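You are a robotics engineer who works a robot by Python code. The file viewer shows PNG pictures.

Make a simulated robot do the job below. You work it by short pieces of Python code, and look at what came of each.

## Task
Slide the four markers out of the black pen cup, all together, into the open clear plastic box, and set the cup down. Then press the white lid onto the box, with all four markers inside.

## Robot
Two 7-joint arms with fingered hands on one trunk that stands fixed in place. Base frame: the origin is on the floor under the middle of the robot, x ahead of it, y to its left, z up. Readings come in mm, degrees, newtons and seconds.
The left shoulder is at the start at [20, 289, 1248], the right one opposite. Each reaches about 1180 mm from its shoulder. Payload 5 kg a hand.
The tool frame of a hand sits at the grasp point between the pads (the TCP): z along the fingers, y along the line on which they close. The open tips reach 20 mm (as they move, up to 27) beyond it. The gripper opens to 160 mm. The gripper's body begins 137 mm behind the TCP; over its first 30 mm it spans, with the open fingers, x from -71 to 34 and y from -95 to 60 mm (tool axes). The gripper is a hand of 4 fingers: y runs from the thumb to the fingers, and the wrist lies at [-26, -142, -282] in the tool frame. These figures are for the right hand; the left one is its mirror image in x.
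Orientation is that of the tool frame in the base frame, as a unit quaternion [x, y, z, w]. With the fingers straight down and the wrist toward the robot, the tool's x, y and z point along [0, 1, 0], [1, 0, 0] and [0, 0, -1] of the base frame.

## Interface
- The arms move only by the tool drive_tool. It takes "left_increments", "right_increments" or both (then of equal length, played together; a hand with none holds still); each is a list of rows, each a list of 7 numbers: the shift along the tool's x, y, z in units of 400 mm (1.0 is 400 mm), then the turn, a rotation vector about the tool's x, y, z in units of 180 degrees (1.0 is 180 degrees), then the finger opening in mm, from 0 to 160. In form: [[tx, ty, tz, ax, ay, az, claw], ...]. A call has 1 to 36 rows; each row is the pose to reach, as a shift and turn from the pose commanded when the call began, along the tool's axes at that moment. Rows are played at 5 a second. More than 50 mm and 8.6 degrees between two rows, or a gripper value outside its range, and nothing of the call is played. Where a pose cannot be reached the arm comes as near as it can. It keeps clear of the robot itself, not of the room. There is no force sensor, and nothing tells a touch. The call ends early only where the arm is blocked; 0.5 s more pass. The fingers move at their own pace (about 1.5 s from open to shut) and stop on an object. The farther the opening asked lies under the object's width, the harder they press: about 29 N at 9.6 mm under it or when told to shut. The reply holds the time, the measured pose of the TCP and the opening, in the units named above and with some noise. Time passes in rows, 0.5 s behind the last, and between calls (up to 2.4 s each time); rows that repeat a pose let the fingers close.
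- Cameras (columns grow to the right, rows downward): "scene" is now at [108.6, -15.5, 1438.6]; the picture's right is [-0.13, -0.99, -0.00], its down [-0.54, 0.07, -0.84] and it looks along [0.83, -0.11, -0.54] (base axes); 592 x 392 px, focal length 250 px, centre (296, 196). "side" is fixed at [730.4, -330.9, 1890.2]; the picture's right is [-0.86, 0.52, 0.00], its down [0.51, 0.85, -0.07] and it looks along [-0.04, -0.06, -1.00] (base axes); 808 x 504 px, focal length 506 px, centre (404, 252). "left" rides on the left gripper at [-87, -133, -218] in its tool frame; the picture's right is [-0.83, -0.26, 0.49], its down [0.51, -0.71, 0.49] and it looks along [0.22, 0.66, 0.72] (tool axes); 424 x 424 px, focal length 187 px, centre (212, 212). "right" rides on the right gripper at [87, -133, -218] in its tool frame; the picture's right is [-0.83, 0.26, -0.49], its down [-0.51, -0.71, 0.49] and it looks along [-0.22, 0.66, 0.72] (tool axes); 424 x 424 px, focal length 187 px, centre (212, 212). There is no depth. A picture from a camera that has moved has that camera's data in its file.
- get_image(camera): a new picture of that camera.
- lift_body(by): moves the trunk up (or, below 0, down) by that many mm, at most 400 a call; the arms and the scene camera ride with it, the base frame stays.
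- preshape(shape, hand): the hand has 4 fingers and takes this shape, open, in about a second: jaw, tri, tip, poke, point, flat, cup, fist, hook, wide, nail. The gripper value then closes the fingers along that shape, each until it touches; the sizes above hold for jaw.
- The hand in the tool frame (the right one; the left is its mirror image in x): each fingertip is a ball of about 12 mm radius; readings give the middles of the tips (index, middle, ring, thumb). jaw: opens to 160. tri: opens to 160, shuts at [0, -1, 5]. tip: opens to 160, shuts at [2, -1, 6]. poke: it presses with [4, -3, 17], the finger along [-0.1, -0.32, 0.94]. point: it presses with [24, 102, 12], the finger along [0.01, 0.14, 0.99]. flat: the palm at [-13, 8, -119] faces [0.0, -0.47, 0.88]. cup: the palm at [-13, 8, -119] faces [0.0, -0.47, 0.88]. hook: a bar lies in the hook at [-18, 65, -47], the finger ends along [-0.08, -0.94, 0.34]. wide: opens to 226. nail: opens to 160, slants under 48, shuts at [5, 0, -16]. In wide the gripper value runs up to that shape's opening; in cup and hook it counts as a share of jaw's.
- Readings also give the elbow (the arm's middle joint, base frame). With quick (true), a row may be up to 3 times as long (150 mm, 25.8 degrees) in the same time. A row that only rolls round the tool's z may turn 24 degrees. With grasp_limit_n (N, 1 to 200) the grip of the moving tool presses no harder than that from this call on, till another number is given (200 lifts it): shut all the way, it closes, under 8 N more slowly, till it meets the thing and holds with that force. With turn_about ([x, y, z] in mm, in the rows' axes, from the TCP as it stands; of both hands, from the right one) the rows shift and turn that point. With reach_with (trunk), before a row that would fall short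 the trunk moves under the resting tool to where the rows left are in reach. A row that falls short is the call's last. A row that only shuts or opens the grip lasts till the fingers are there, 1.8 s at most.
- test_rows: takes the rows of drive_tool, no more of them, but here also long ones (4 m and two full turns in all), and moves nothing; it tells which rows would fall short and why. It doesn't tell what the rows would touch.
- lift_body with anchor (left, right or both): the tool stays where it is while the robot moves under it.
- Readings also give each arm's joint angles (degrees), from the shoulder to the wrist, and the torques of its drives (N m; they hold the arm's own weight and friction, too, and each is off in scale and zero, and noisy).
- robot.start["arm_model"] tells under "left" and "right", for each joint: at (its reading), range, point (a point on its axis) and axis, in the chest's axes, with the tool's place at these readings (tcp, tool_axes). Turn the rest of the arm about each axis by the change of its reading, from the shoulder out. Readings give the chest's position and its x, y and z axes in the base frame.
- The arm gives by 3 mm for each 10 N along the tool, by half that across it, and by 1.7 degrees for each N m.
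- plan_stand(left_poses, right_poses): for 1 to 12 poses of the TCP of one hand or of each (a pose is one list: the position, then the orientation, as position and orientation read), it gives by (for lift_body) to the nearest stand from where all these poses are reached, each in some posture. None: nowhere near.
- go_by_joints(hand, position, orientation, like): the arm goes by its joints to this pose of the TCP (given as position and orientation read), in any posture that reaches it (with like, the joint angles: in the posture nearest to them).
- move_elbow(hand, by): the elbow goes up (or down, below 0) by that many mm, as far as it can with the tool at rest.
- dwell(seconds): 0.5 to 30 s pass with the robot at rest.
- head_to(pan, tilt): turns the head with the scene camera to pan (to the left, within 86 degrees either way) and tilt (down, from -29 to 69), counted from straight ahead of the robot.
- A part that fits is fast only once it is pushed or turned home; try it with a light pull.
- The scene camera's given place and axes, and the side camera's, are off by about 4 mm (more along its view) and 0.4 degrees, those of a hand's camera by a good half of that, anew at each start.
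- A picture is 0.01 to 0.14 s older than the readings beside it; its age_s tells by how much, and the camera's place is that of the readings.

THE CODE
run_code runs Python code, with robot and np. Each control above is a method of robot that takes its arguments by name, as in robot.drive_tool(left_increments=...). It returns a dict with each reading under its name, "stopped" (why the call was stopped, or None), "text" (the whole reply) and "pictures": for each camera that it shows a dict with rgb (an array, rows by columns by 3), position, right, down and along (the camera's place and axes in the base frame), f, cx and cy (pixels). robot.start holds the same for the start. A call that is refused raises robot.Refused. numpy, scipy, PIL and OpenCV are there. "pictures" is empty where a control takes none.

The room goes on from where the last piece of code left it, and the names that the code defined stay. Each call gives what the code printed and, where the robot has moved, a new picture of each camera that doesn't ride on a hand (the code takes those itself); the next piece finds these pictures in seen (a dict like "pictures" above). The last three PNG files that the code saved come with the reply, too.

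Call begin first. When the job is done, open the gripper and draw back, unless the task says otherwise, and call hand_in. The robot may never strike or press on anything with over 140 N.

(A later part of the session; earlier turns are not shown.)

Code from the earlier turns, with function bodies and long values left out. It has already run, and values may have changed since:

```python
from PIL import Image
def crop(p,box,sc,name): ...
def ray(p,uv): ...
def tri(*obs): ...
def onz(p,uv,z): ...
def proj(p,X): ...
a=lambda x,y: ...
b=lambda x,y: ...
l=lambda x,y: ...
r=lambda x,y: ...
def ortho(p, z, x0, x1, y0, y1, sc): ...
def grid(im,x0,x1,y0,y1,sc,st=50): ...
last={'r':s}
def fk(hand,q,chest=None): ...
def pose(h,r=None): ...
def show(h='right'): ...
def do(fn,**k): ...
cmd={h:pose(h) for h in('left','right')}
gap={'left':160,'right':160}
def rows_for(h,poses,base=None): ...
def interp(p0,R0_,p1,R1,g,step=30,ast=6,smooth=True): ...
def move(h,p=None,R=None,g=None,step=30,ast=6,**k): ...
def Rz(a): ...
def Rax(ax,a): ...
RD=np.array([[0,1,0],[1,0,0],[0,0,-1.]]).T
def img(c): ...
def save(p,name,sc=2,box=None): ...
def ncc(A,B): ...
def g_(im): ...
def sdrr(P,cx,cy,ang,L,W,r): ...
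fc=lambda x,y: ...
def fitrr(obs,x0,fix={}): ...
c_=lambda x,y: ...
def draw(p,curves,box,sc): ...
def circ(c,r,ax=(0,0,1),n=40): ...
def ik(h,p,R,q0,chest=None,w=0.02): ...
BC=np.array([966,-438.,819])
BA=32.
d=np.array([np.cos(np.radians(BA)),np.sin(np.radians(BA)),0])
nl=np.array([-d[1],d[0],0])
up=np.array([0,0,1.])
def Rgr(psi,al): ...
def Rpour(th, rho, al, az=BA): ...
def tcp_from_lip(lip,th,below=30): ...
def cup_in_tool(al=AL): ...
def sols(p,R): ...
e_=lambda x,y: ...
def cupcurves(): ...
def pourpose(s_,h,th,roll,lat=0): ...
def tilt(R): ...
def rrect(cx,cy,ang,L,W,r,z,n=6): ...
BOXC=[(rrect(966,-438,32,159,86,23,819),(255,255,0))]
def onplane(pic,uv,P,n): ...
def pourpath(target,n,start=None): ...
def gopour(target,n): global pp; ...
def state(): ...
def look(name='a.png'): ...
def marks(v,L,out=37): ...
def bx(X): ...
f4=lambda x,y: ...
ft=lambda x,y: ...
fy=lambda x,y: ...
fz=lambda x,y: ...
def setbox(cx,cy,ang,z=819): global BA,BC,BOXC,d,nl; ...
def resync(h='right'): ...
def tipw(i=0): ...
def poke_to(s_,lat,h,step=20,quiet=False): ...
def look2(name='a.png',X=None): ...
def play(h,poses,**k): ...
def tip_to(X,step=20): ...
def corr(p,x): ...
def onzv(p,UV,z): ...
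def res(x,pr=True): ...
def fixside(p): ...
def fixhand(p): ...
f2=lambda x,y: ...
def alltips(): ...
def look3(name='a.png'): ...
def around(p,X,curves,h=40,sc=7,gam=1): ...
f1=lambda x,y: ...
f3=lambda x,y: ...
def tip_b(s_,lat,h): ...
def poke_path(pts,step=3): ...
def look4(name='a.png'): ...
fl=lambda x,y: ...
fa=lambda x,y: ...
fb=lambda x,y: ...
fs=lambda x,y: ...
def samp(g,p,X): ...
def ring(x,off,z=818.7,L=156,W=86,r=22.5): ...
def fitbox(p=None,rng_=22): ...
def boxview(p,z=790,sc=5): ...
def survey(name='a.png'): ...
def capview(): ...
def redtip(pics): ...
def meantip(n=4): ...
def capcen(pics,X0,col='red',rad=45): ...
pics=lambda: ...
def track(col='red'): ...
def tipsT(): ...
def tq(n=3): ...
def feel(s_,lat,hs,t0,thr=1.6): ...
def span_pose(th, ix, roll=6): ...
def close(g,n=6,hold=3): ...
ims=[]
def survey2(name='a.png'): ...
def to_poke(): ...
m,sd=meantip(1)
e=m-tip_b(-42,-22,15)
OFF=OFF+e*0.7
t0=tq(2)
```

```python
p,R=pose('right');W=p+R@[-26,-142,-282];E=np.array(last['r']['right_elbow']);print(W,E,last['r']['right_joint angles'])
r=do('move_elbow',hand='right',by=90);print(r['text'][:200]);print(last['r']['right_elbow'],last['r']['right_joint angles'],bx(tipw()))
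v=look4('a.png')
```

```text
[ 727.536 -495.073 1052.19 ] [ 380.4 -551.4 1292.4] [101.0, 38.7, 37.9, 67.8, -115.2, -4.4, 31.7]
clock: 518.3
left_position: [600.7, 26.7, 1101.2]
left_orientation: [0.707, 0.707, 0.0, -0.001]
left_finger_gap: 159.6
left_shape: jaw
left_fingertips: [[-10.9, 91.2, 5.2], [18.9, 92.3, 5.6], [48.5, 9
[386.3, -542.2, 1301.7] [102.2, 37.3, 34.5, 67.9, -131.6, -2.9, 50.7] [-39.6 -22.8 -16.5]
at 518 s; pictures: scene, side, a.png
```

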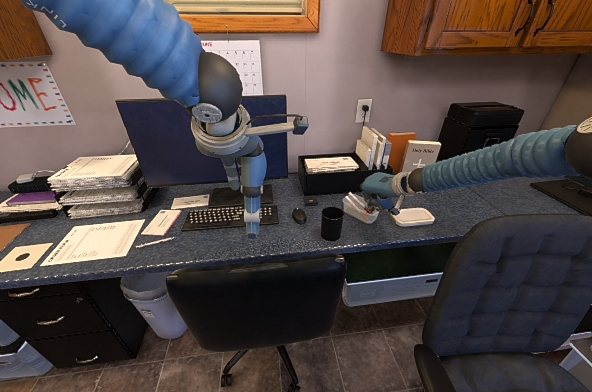

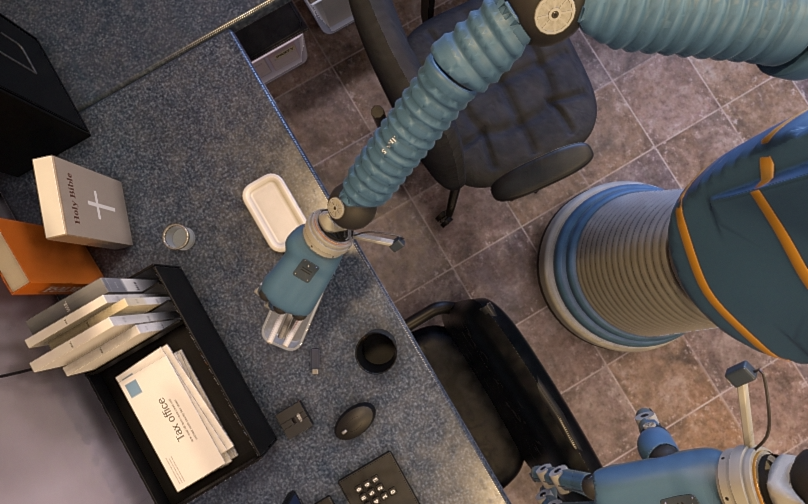

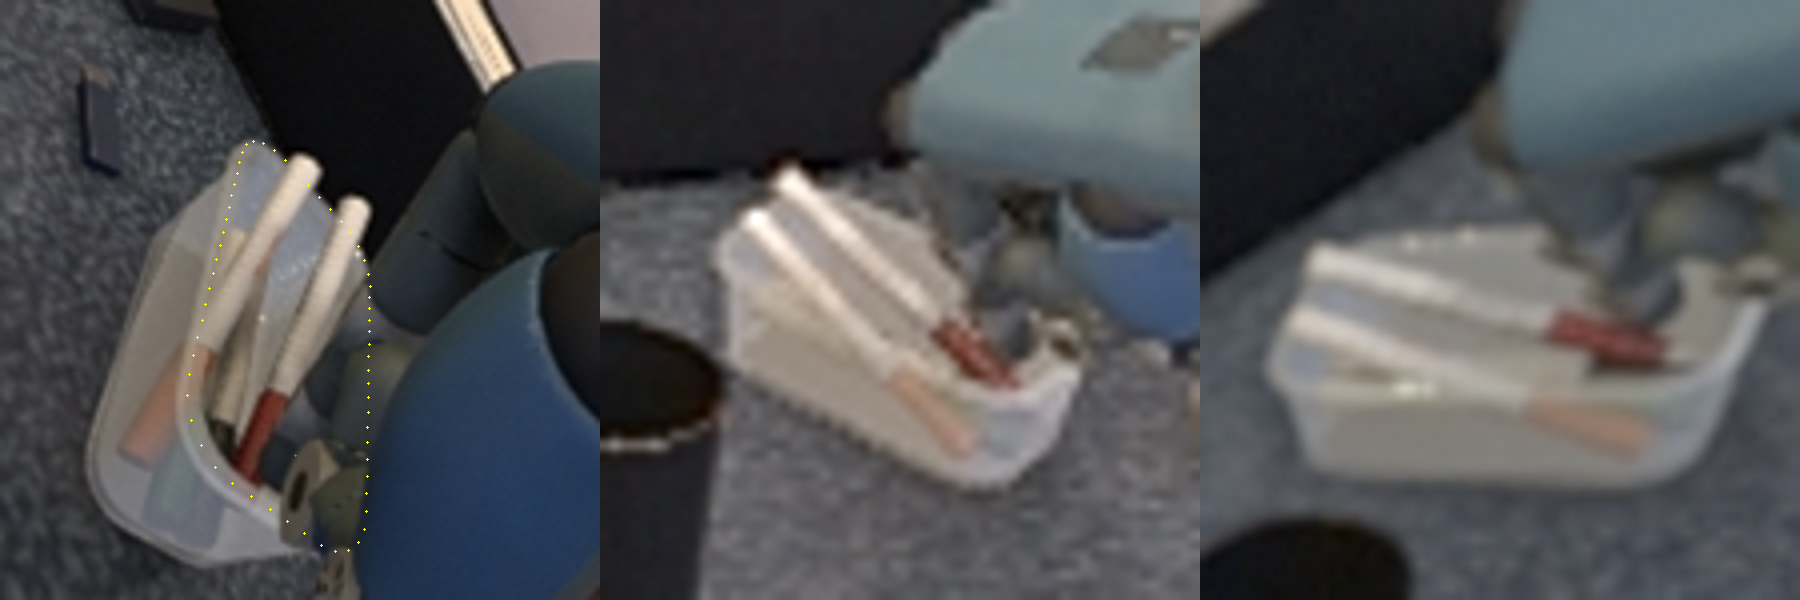

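```python
v1=v
poke_path([(-24,-24,-17.5)],2);print(np.round(tq(1)-t0,2))
v=look4('a.png')
```

```text
tip [-23.8 -23.8 -16.3] tq [52.84, -3.6, 15.13, -12.86, -0.12, 1.26, 0.38]
[-1.8   0.6  -2.48  0.32  0.09 -1.38 -0.1 ]
at 521 s; pictures: scene, side, a.png
```

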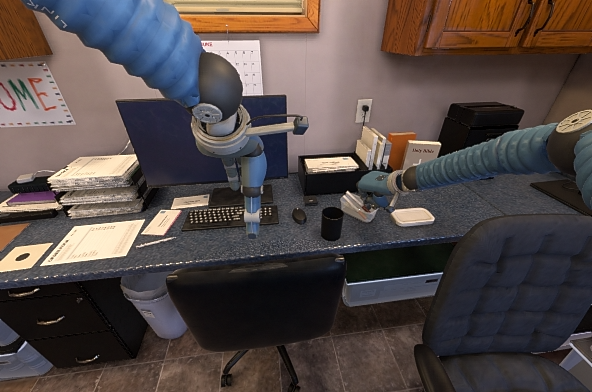

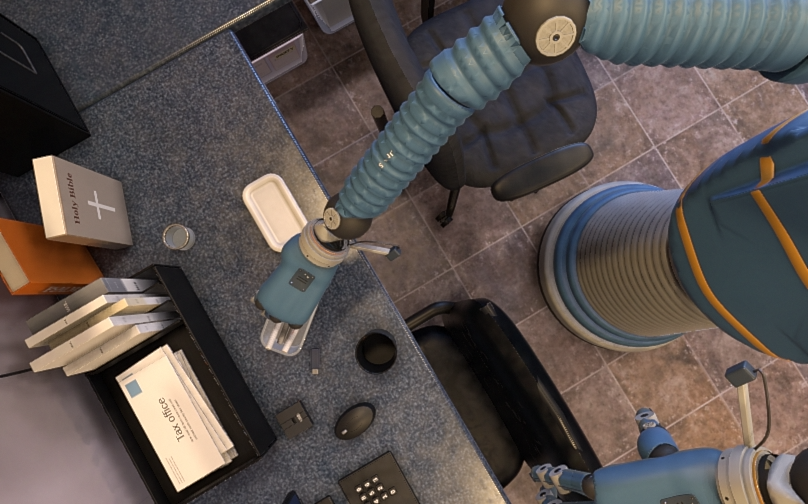

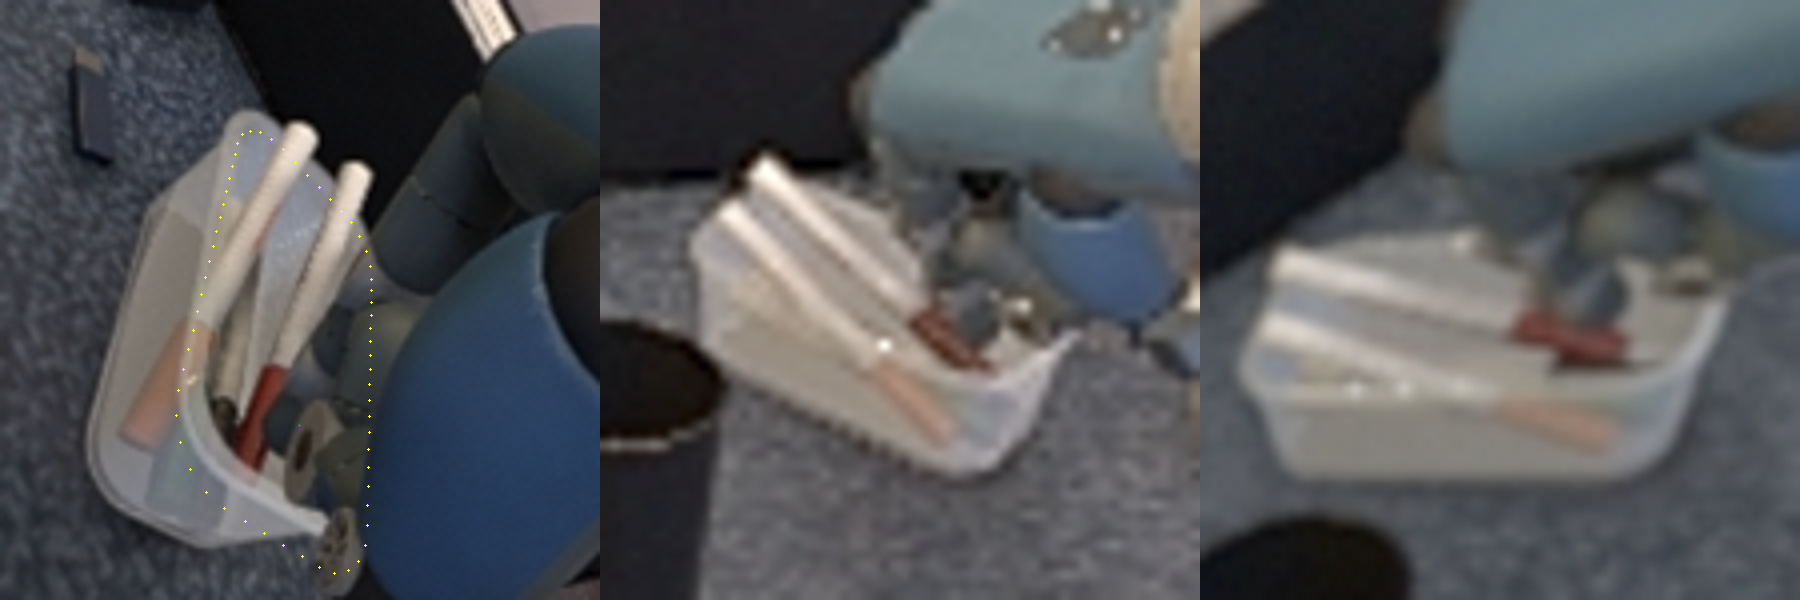

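```python
poke_path([(-28,-22,-8),(-26,-18,20)],4)
poke_to(-26,-15,90)
Rp=Rz(15)@Rax([0,-1,0],12)@RD
v,Sn=survey('a.png')
am=robot.start['arm_model']['right'];print(am)
print(last['r']['right_joint angles'],last['r']['chest position'])
```

```text
tip [-26.8 -17.1  19.6] tq [56.33, -5.92, 15.43, -15.06, 0.12, 1.14, 0.44]
err [-0.544 -0.918 -0.487] [-0.084  0.143  0.224]
tip [-27.8 -14.   90.5] tq [55.53, -7.6, 12.34, -17.92, 0.45, 0.97, 0.48]
err [ 0.5  1.  -1.5] [-0.161 -0.223  0.016]
box [ 955.621 -405.843   39.131] score 64.4 from start 35.0
{'at': [142.06, -2.93, -63.07, 111.55, -95.24, 60.59, 76.25], 'range': [[-66.0, 170.0], [-23.0, 147.0], [-147.0, 147.0], [2.0, 144.0], [-164.0, 164.0], [-115.0, 115.0], [-172.0, 172.0]], 'point': [[12.1, -205.1, 1.5], [12.1, -286.0, 1.7], [93.8, -278.9, 107.9], [297.8, -293.1, 347.4], [340.3, -414.8, 302.2], [378.5, -652.9, 158.5], [412.1, -653.0, 115.0]], 'axis': [[0.0, -1.0, 0.0025], [0.7925, -0.0015, -0.6098], [0.609, 0.0531, 0.7914], [0.6925, 0.451, -0.5631], [0.136, -0.8482, -0.512], [0.7688, -0.2356, 0.5945], [0.6111, -0.0032, -0.7915]], 'slides': [False, False, False, False, False, False, False], 'tcp': [524.3, -627.6, -121.8], 'tool_axes': [[0.0002, 1.0, -0.0038], [0.9999, -0.0002, 0.0117], [0.0117, -0.0038, -0.9999]]}
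[113.5, 30.7, -5.5, 54.9, -120.7, 32.5, 86.8] [9.2, -4.8, 1251.4]
at 529 s; pictures: scene, side, a.png
```

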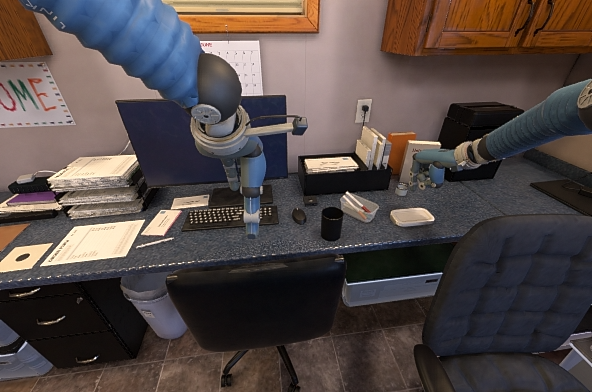

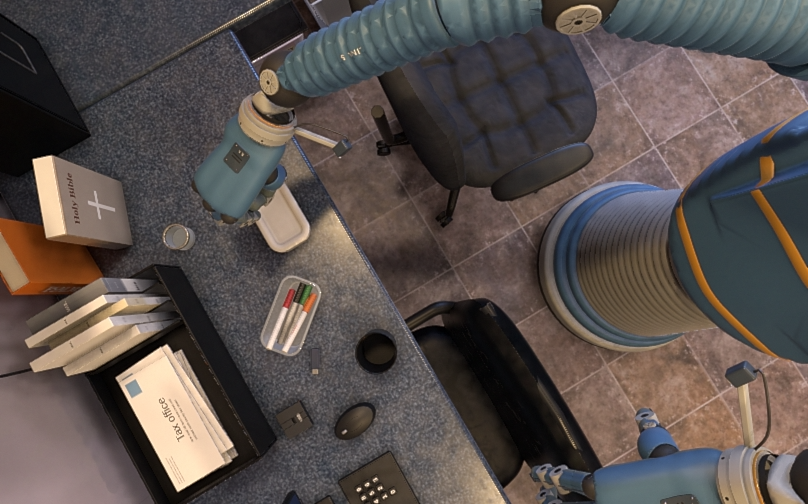

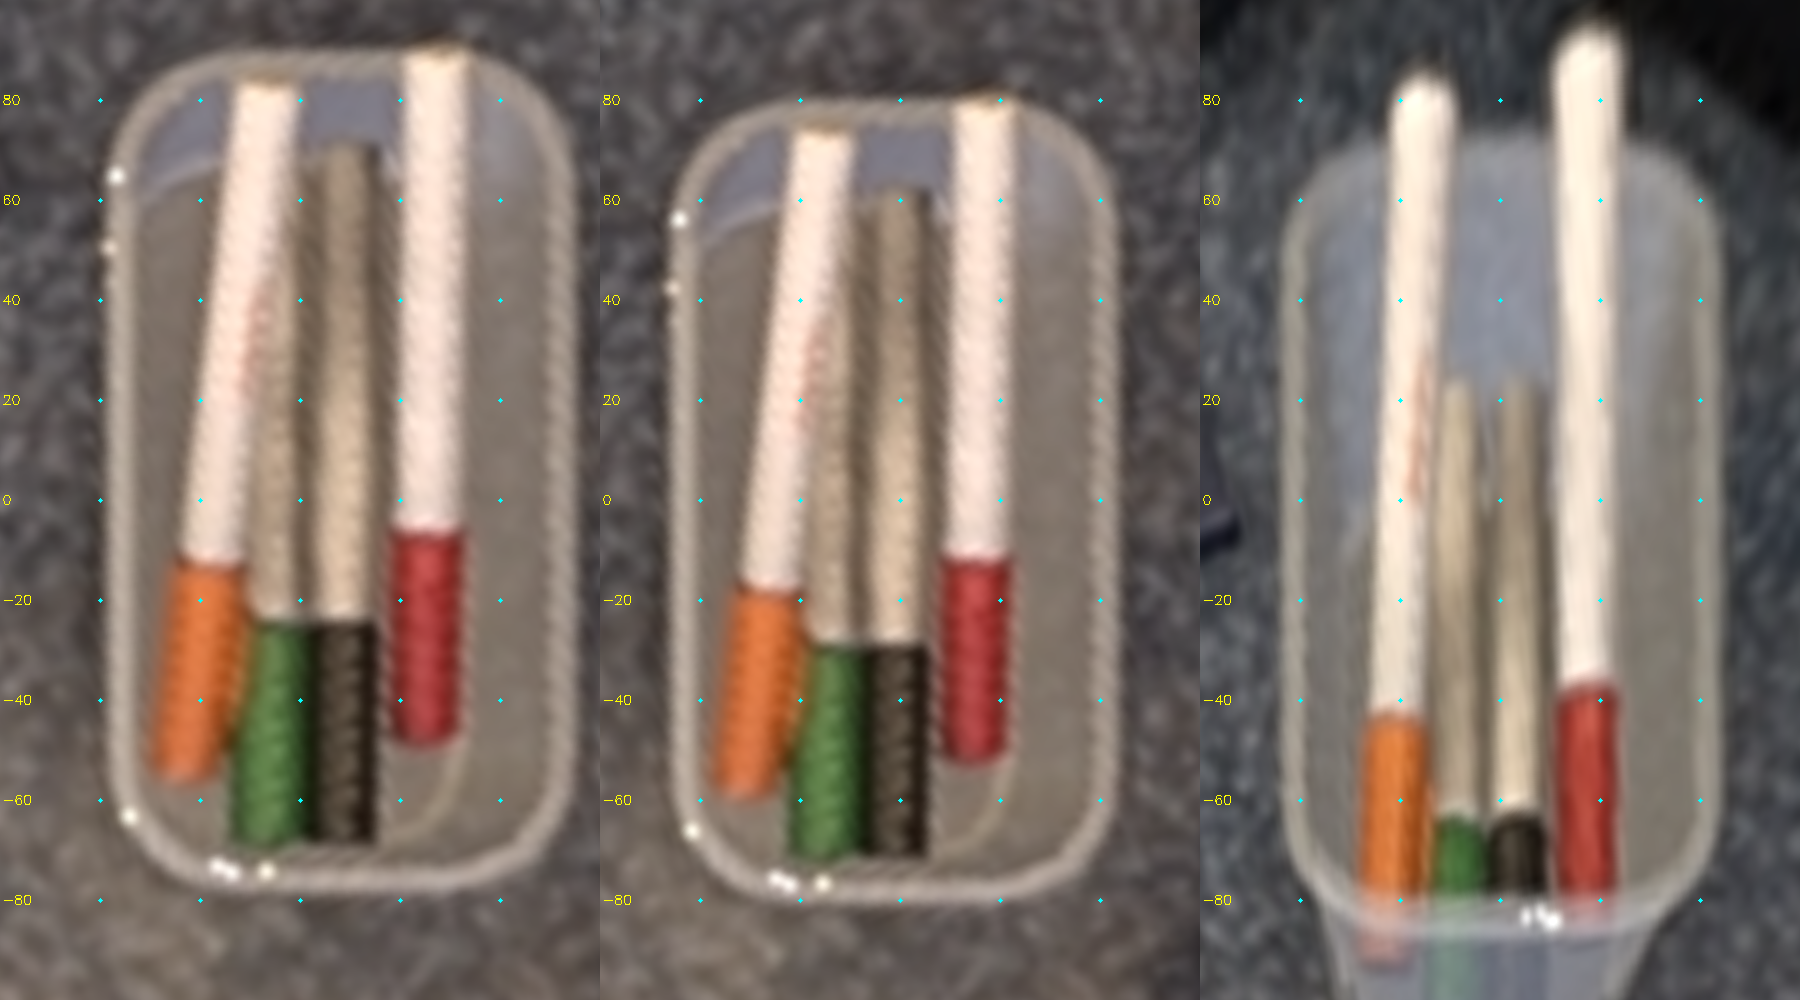

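```python
rng=np.random.default_rng(0)
qn=np.array(last['r']['right_joint angles'])
def sols(p,R,n=14):
    out=[]
    for k in range(n):
        q0=qn.copy()
        if k: q0[:4]+=rng.normal(0,15,4);q0[4:]=rng.uniform([-160,-100,-170],[160,100,170])
        q,e=ik('right',p,R,q0)
        if e<1.5 and not any(np.abs(q-o).max()<35 for o in out): out.append(q)
    return out
for name,p,lean,pit in [('centre',tip_b(0,0,5),0,0),('centre',tip_b(0,0,5),0,15),('centre',tip_b(0,0,5),15,0),('tail',tip_b(72,-15,15),20,0),('tail',tip_b(72,-15,15),30,0),('tail',tip_b(72,-15,15),45,0)]:
    R=Rax(nl,-lean)@Rz(BA-90)@Rax([0,-1,0],pit)@RD
    print(name,lean,pit,'wrist',np.round(p+R@[-26,-142,-282]),'dist',round(np.linalg.norm(p+R@[-26,-142,-282]-[21,-291,1253])))
    for q in sols(p,R): print('    ',np.round(q),np.round(fk('right',q)[2][3]))
```

```text
centre 0 0 wrist [ 846. -312. 1106.] dist 838
     [ 96.   9.  25.  37. -72. -50.  83.] [ 466. -348. 1268.]
     [ 95.  11.  31.  37. 102.  52. -96.] [ 465. -358. 1263.]
     [  90.  -14.  -57.   37. -146.   41. -131.] [ 462. -213. 1230.]
     [ 95.  -9. -35.  37.   6. -39.  59.] [ 467. -240. 1259.]
centre 0 15 wrist [ 803. -259. 1060.] dist 806
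     [101.   2.   9.  51. -85. -45. 112.] [ 467. -297. 1300.]
     [101.   1.   8.  51.  96.  44. -68.] [ 467. -294. 1300.]
centre 15 0 wrist [ 790. -358. 1090.] dist 789
     [105.  13.  14.  57. -78. -28. 108.] [ 454. -381. 1331.]
     [105.  10.  10.  57. 108.  26. -74.] [ 456. -366. 1335.]
     [105.   0. -10.  57. 143.  17. -91.] [ 462. -299. 1336.]
     [ 100.  -12.  -38.   57. -140.   17. -144.] [ 461. -215. 1298.]
     [ 95.  27.  51.  57.  70.  47. -75.] [ 432. -471. 1265.]
     [104.  -5. -21.  57.  -7. -15.  68.] [ 463. -264. 1327.]
     [ 98. -14. -42.  57.  50. -19.  31.] [ 460. -204. 1288.]
tail 20 0 wrist [ 838. -338. 1090.] dist 834
     [ 96.  12.  25.  39. -74. -32.  97.] [ 463. -368. 1266.]
     [ 94.  -8. -36.  39.  26. -23.  53.] [ 468. -248. 1255.]
     [ 95.  13.  30.  39. 101.  34. -83.] [ 462. -376. 1261.]
     [ 98.   2.  -5.  40. -32. -23.  82.] [ 469. -307. 1278.]
     [  91.  -12.  -51.   39. -130.   26. -137.] [ 465. -227. 1234.]
tail 30 0 wrist [ 804. -365. 1065.] dist 809
     [100.  12.  13.  50. -84. -16. 122.] [ 460. -373. 1296.]
     [ 97.  19.  32.  50.  80.  25. -59.] [ 451. -418. 1275.]
     [100.  -2. -18.  50.  13.  -6.  55.] [ 468. -284. 1293.]
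     [ 98.  -6. -28.  50.  52.  -8.  25.] [ 468. -260. 1283.]
     [101.   3.  -6.  50. 133.   8. -77.] [ 466. -319. 1301.]
tail 45 0 wrist [ 762. -399. 1015.] dist 786
     [ 98.  -2. -21.  58. -25.  16. 104.] [ 469. -287. 1285.]
     [99. 17. 15. 58. 19. 15. 23.] [ 452. -410. 1289.]
     [101.   8.  -1.  58.  -2.  14.  60.] [ 463. -356. 1298.]
     [ 94.  26.  37.  58.  32.  20. -12.] [ 432. -470. 1255.]
     [ 96.  -6. -30.  58. 150. -19. -61.] [ 468. -260. 1272.]
at 529 s; pictures: none, as the robot has not moved
```

```python
def to_tip():
    do('preshape',shape='jaw',hand='right');do('dwell',seconds=1.5)
    do('preshape',shape='tip',hand='right');do('dwell',seconds=1.0);T=tipsT();gap['right']=160
    assert abs(T[0,1]-92)<4 and abs(T[3,1]+93)<4,T
move('right',[880,-500,1000],Rz(20)@Rax([0,-1,0],8)@RD)
to_tip()
p1,R1=span_pose((-31,-24,-10),(97,12,-3),roll=28)
print(np.round(p1+R1@[-26,-142,-282]))
move('right',p1+up*110,R1,g=107)
move('right',p1+up*45,R1,step=15)
print(last['r']['right_finger_gap'],last['r']['right_elbow'],last['r']['right_joint angles'])
def look5(name='a.png'):
    v=fixhand(img('right'));Ln=img('left');Cn=img('scene');cv=[(alltips()[[0,3]],(255,0,255))]
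    Image.fromarray(np.hstack([around(v,BC+d*10,cv+BOXC,75,4,.8),around(Cn,BC,[],30,10,.7),around(Ln,BC,[],37.5,8,.7)])).save(name);print('index,thumb',[bx(t) for t in alltips()[[0,3]]]);return v
v=look5()
```

```text
err [ 1.1  1.3 -1.5] [-0.078 -0.085 -0.001]
[ 805. -452. 1070.]
err [ 1.139  0.254 -1.605] [-0.008  0.182  0.138]
err [ 0.339  1.654 -3.205] [-0.013  0.155  0.104]
109.3 [446.1, -412.1, 1334.6] [105.9, 16.9, 9.1, 52.4, -130.8, 22.8, 56.7]
index,thumb [array([97.4, 11.7, 35.9]), array([-29.2, -23. ,  31.5])]
at 541 s; pictures: scene, side, a.png
```

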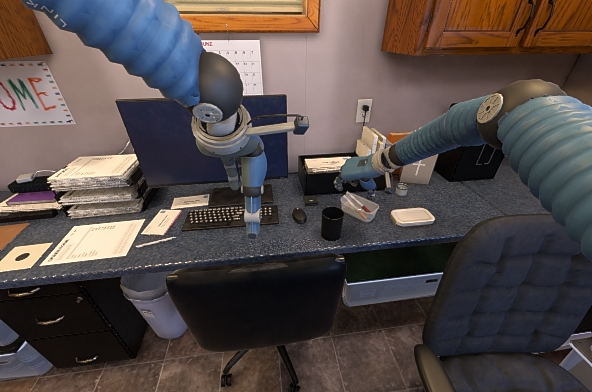

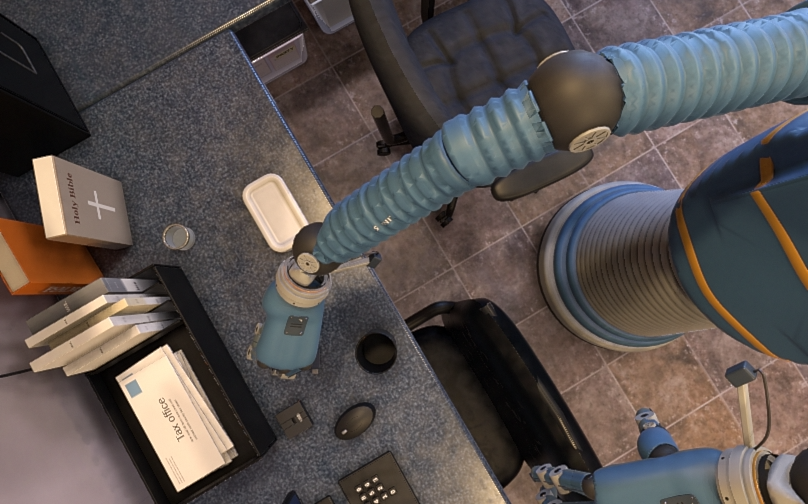

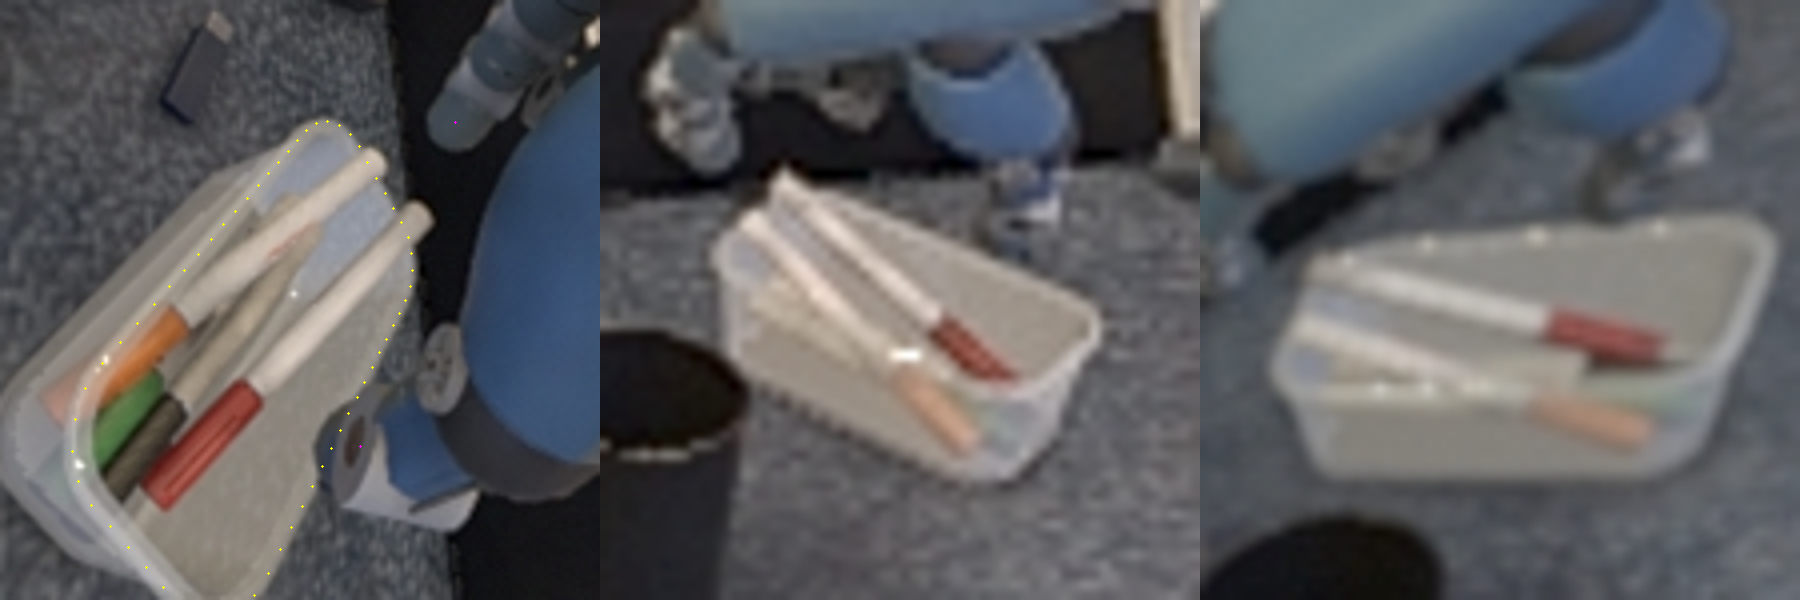

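```python
p1=p1+up*2.5-nl*0.5
move('right',p1+up*20,R1,step=6);t0=tq(1)
move('right',p1,R1,step=3);print(np.round(tq(1)-t0,2))
v=look5()
```

```text
err [ 0.924  0.242 -1.105] [-0.013  0.155  0.104]
err [ 0.124  0.642 -2.105] [ 0.191 -0.025  0.058]
[ 2.59  0.05  0.97  0.06 -0.04  0.44 -0.13]
index,thumb [array([96.7, 10.6, -5.3]), array([-31.1, -23.5,  -9.9])]
at 547 s; pictures: scene, side, a.png
```

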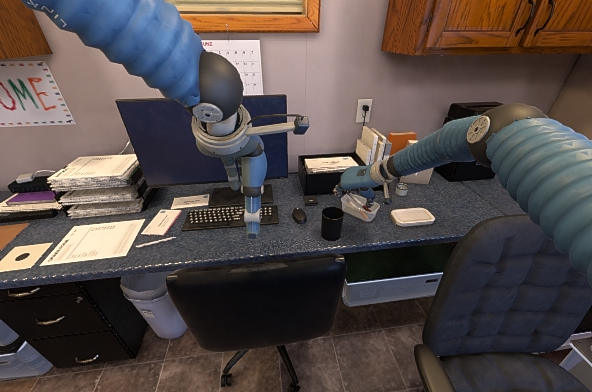

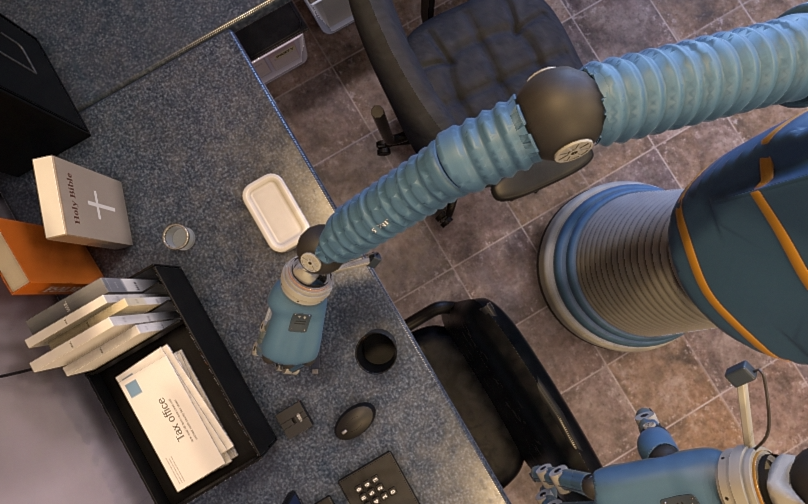

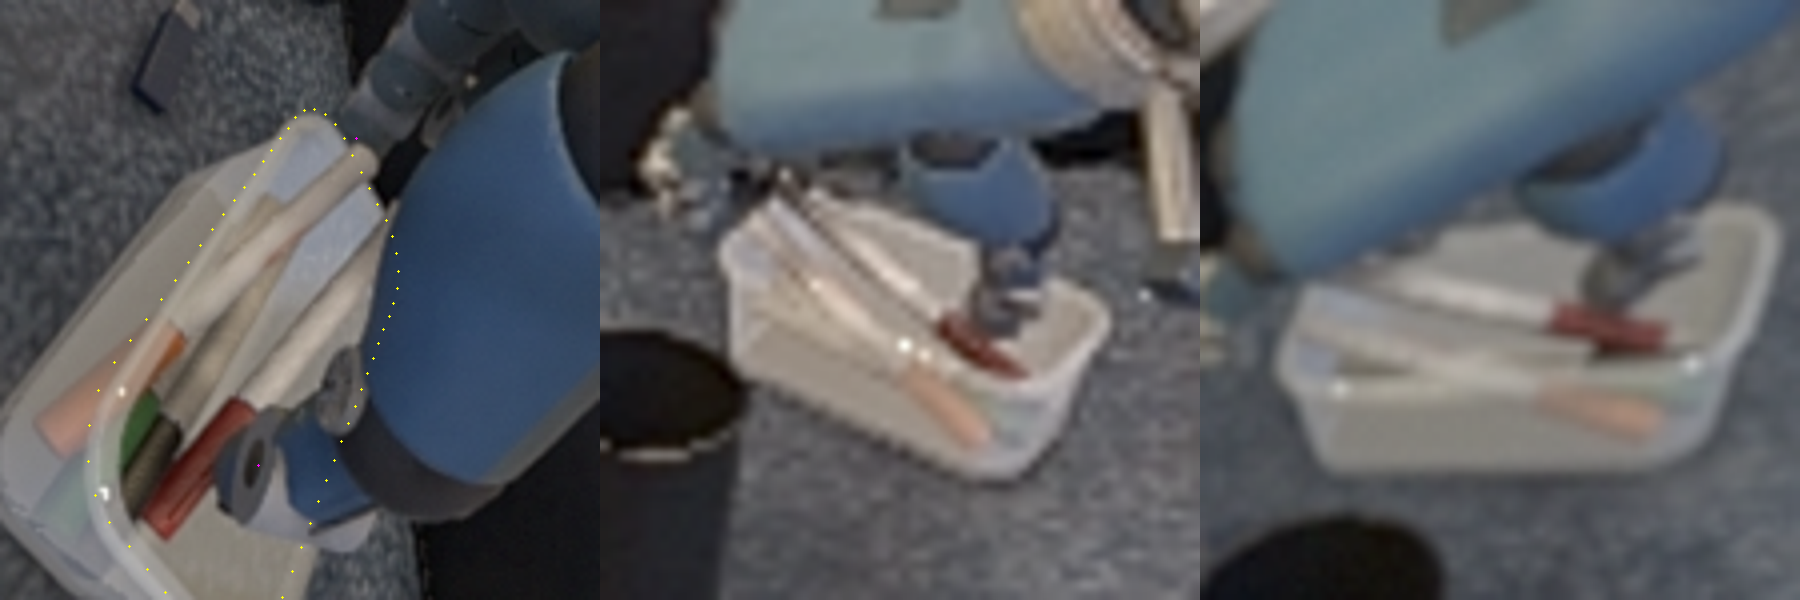

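```python
ims=[]
def row():
    v=fixhand(img('right'));Ln=img('left');Cn=img('scene');cv=[(alltips()[[0,3]],(255,0,255))]
    return np.hstack([around(v,BC+d*10,cv+BOXC,100,3,.7),around(Cn,BC,[],30,10,.7),around(Ln,BC,[],37.5,8,.7)])
for g in [92,80]:
    close(g,5,4);ims.append(row())
Image.fromarray(np.vstack(ims)).save('a.png')
```

```text
g 92 92.9 [array([90.8,  8.4, -4.4]), array([-22.1, -22.8,  -9.7])]
g 80 79.8 [array([84.2,  7.4, -3.6]), array([-17.7, -21.5,  -9.4])]
at 551 s; pictures: scene, side, a.png
```

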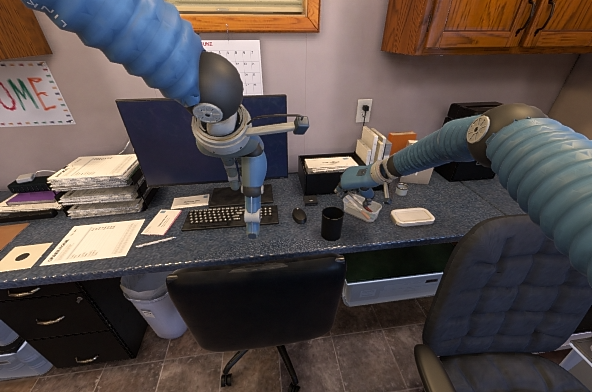

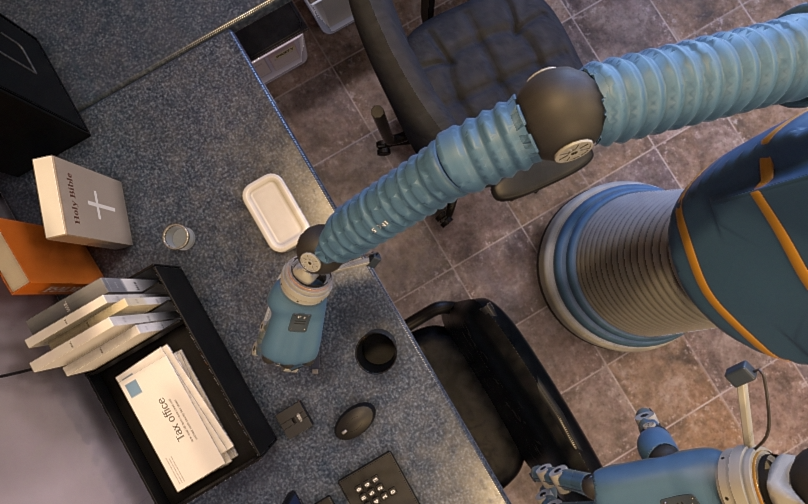

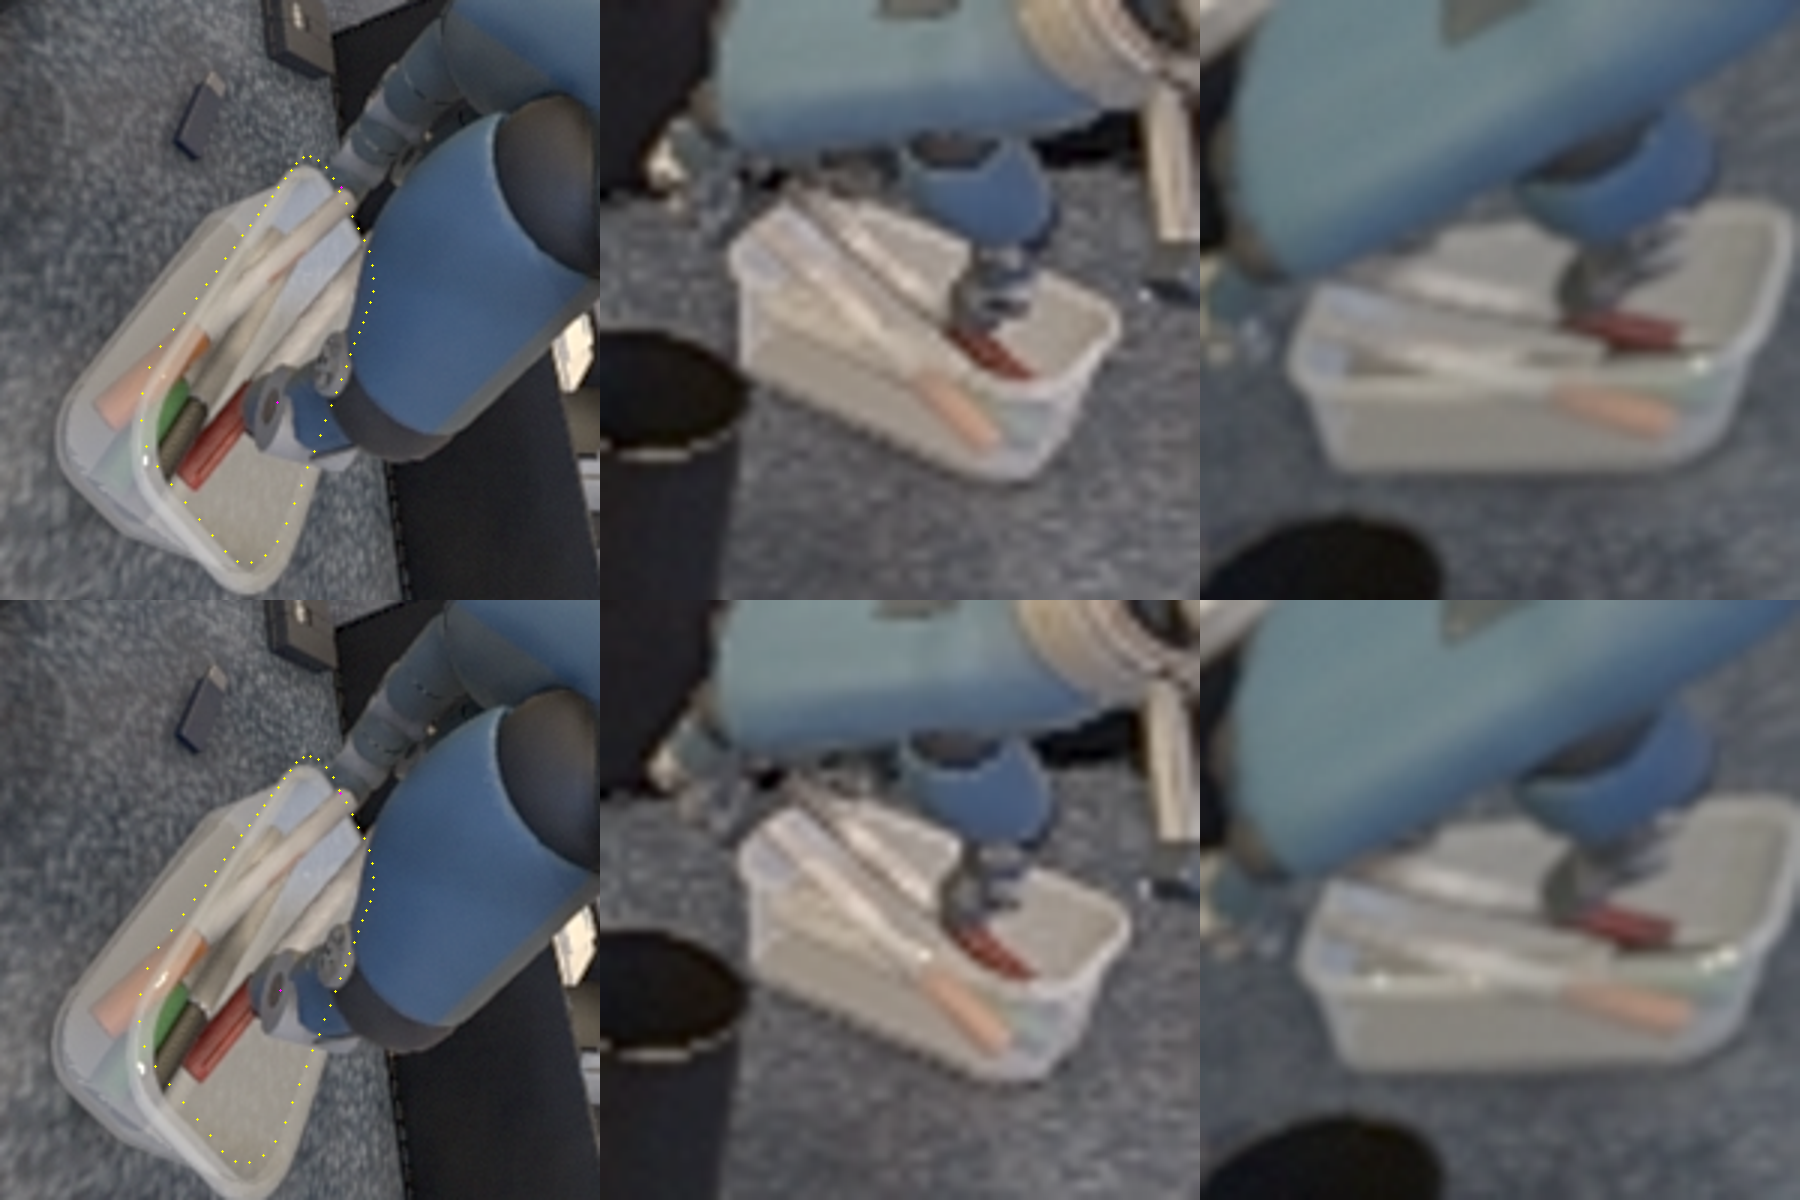

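```python
ims=[]
for g in [68,57]:
    close(g,5,4);ims.append(row())
Image.fromarray(np.vstack(ims)).save('a.png')
```

```text
g 68 64.6 [array([78.7,  3.8, -3.6]), array([-12.7, -20.7,  -7.1])]
g 57 58.1 [array([74.3,  2.5, -3.6]), array([ -8.5, -18.9,  -7.7])]
at 554 s; pictures: scene, side, a.png
```

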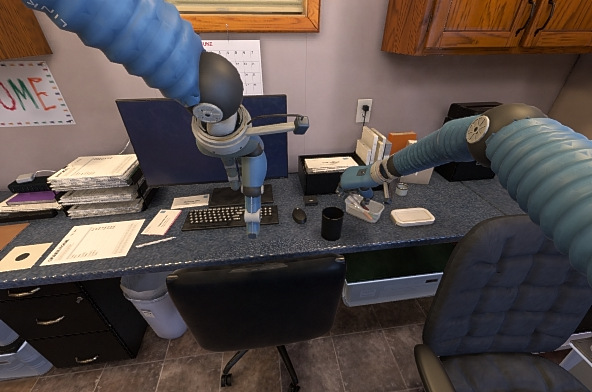

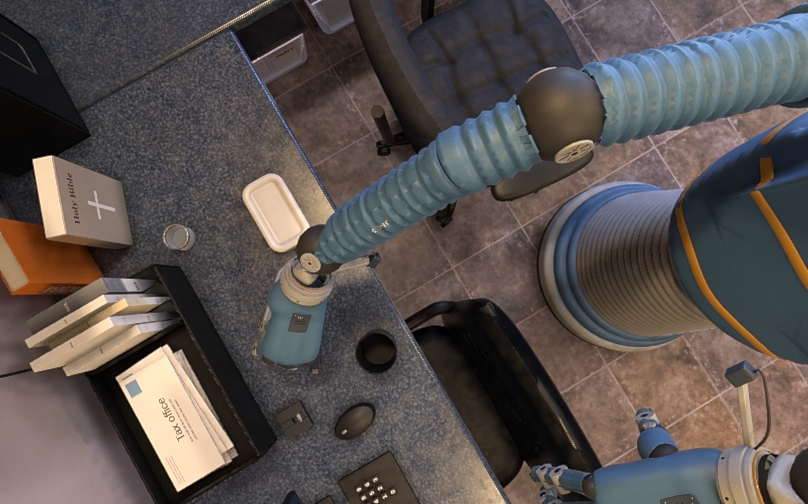

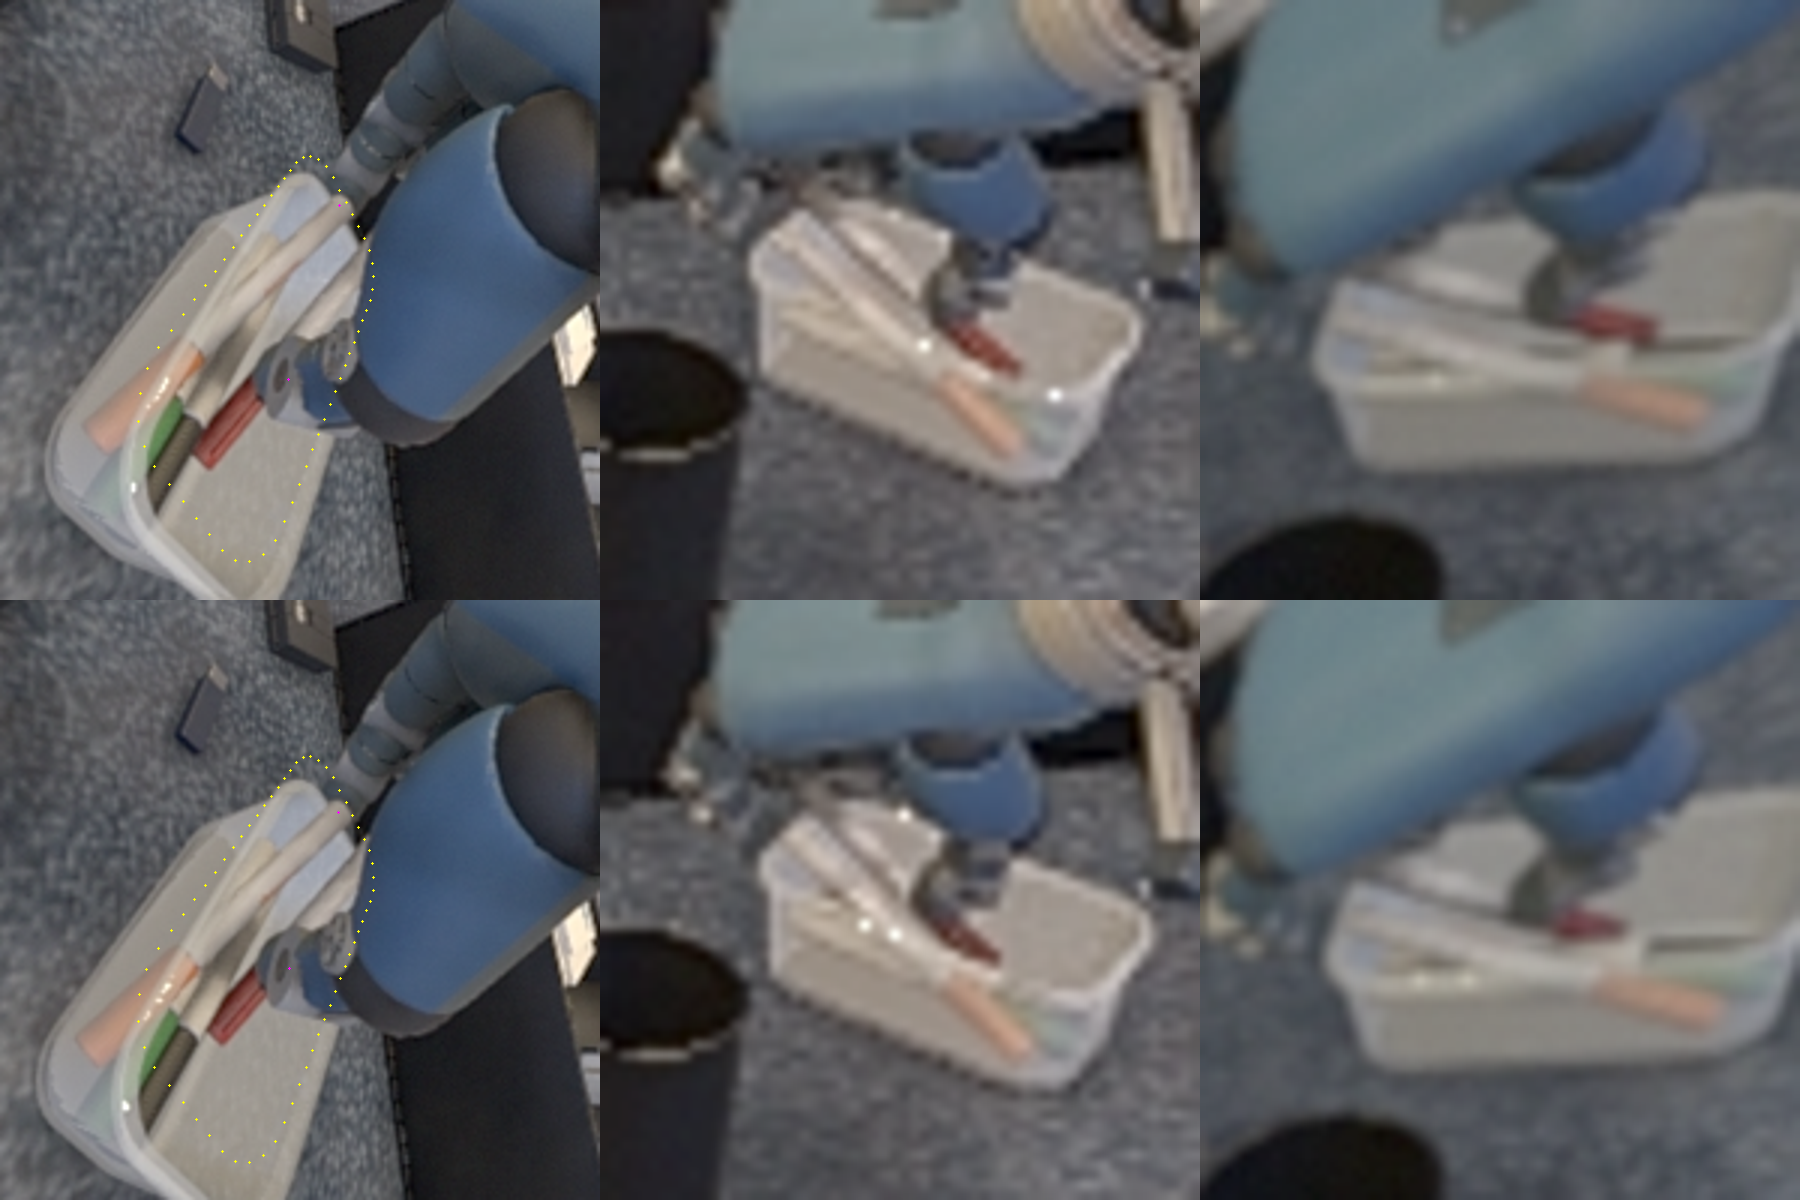

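```python
close(74,200,4)
p0=cmd['right'][0].copy();zup=-R1[:,2]
move('right',p0+zup*25,step=4);move('right',p0+zup*45+up*70,step=20)
move('right',g=160)
v,Sn=survey2()
```

```text
g 74 74.2 [array([81.4,  4.5, -4.2]), array([-15.6, -21.3,  -6.6])]
err [ 0.087 -0.068 -2.748] [-0.02   0.043  0.004]
err [ 1.098 -1.416 -0.582] [ 0.002  0.01  -0.137]
err [ 0.998 -1.616 -0.382] [0.086 0.009 0.031]
err [ 0.7 -1.5 -0.1] [ 0.028 -0.126  0.453]
box [ 947.027 -424.603   43.204] score 63.9 from start 23.7
[-268.8   62.1  328.2]
at 569 s; pictures: scene, side, a.png
```

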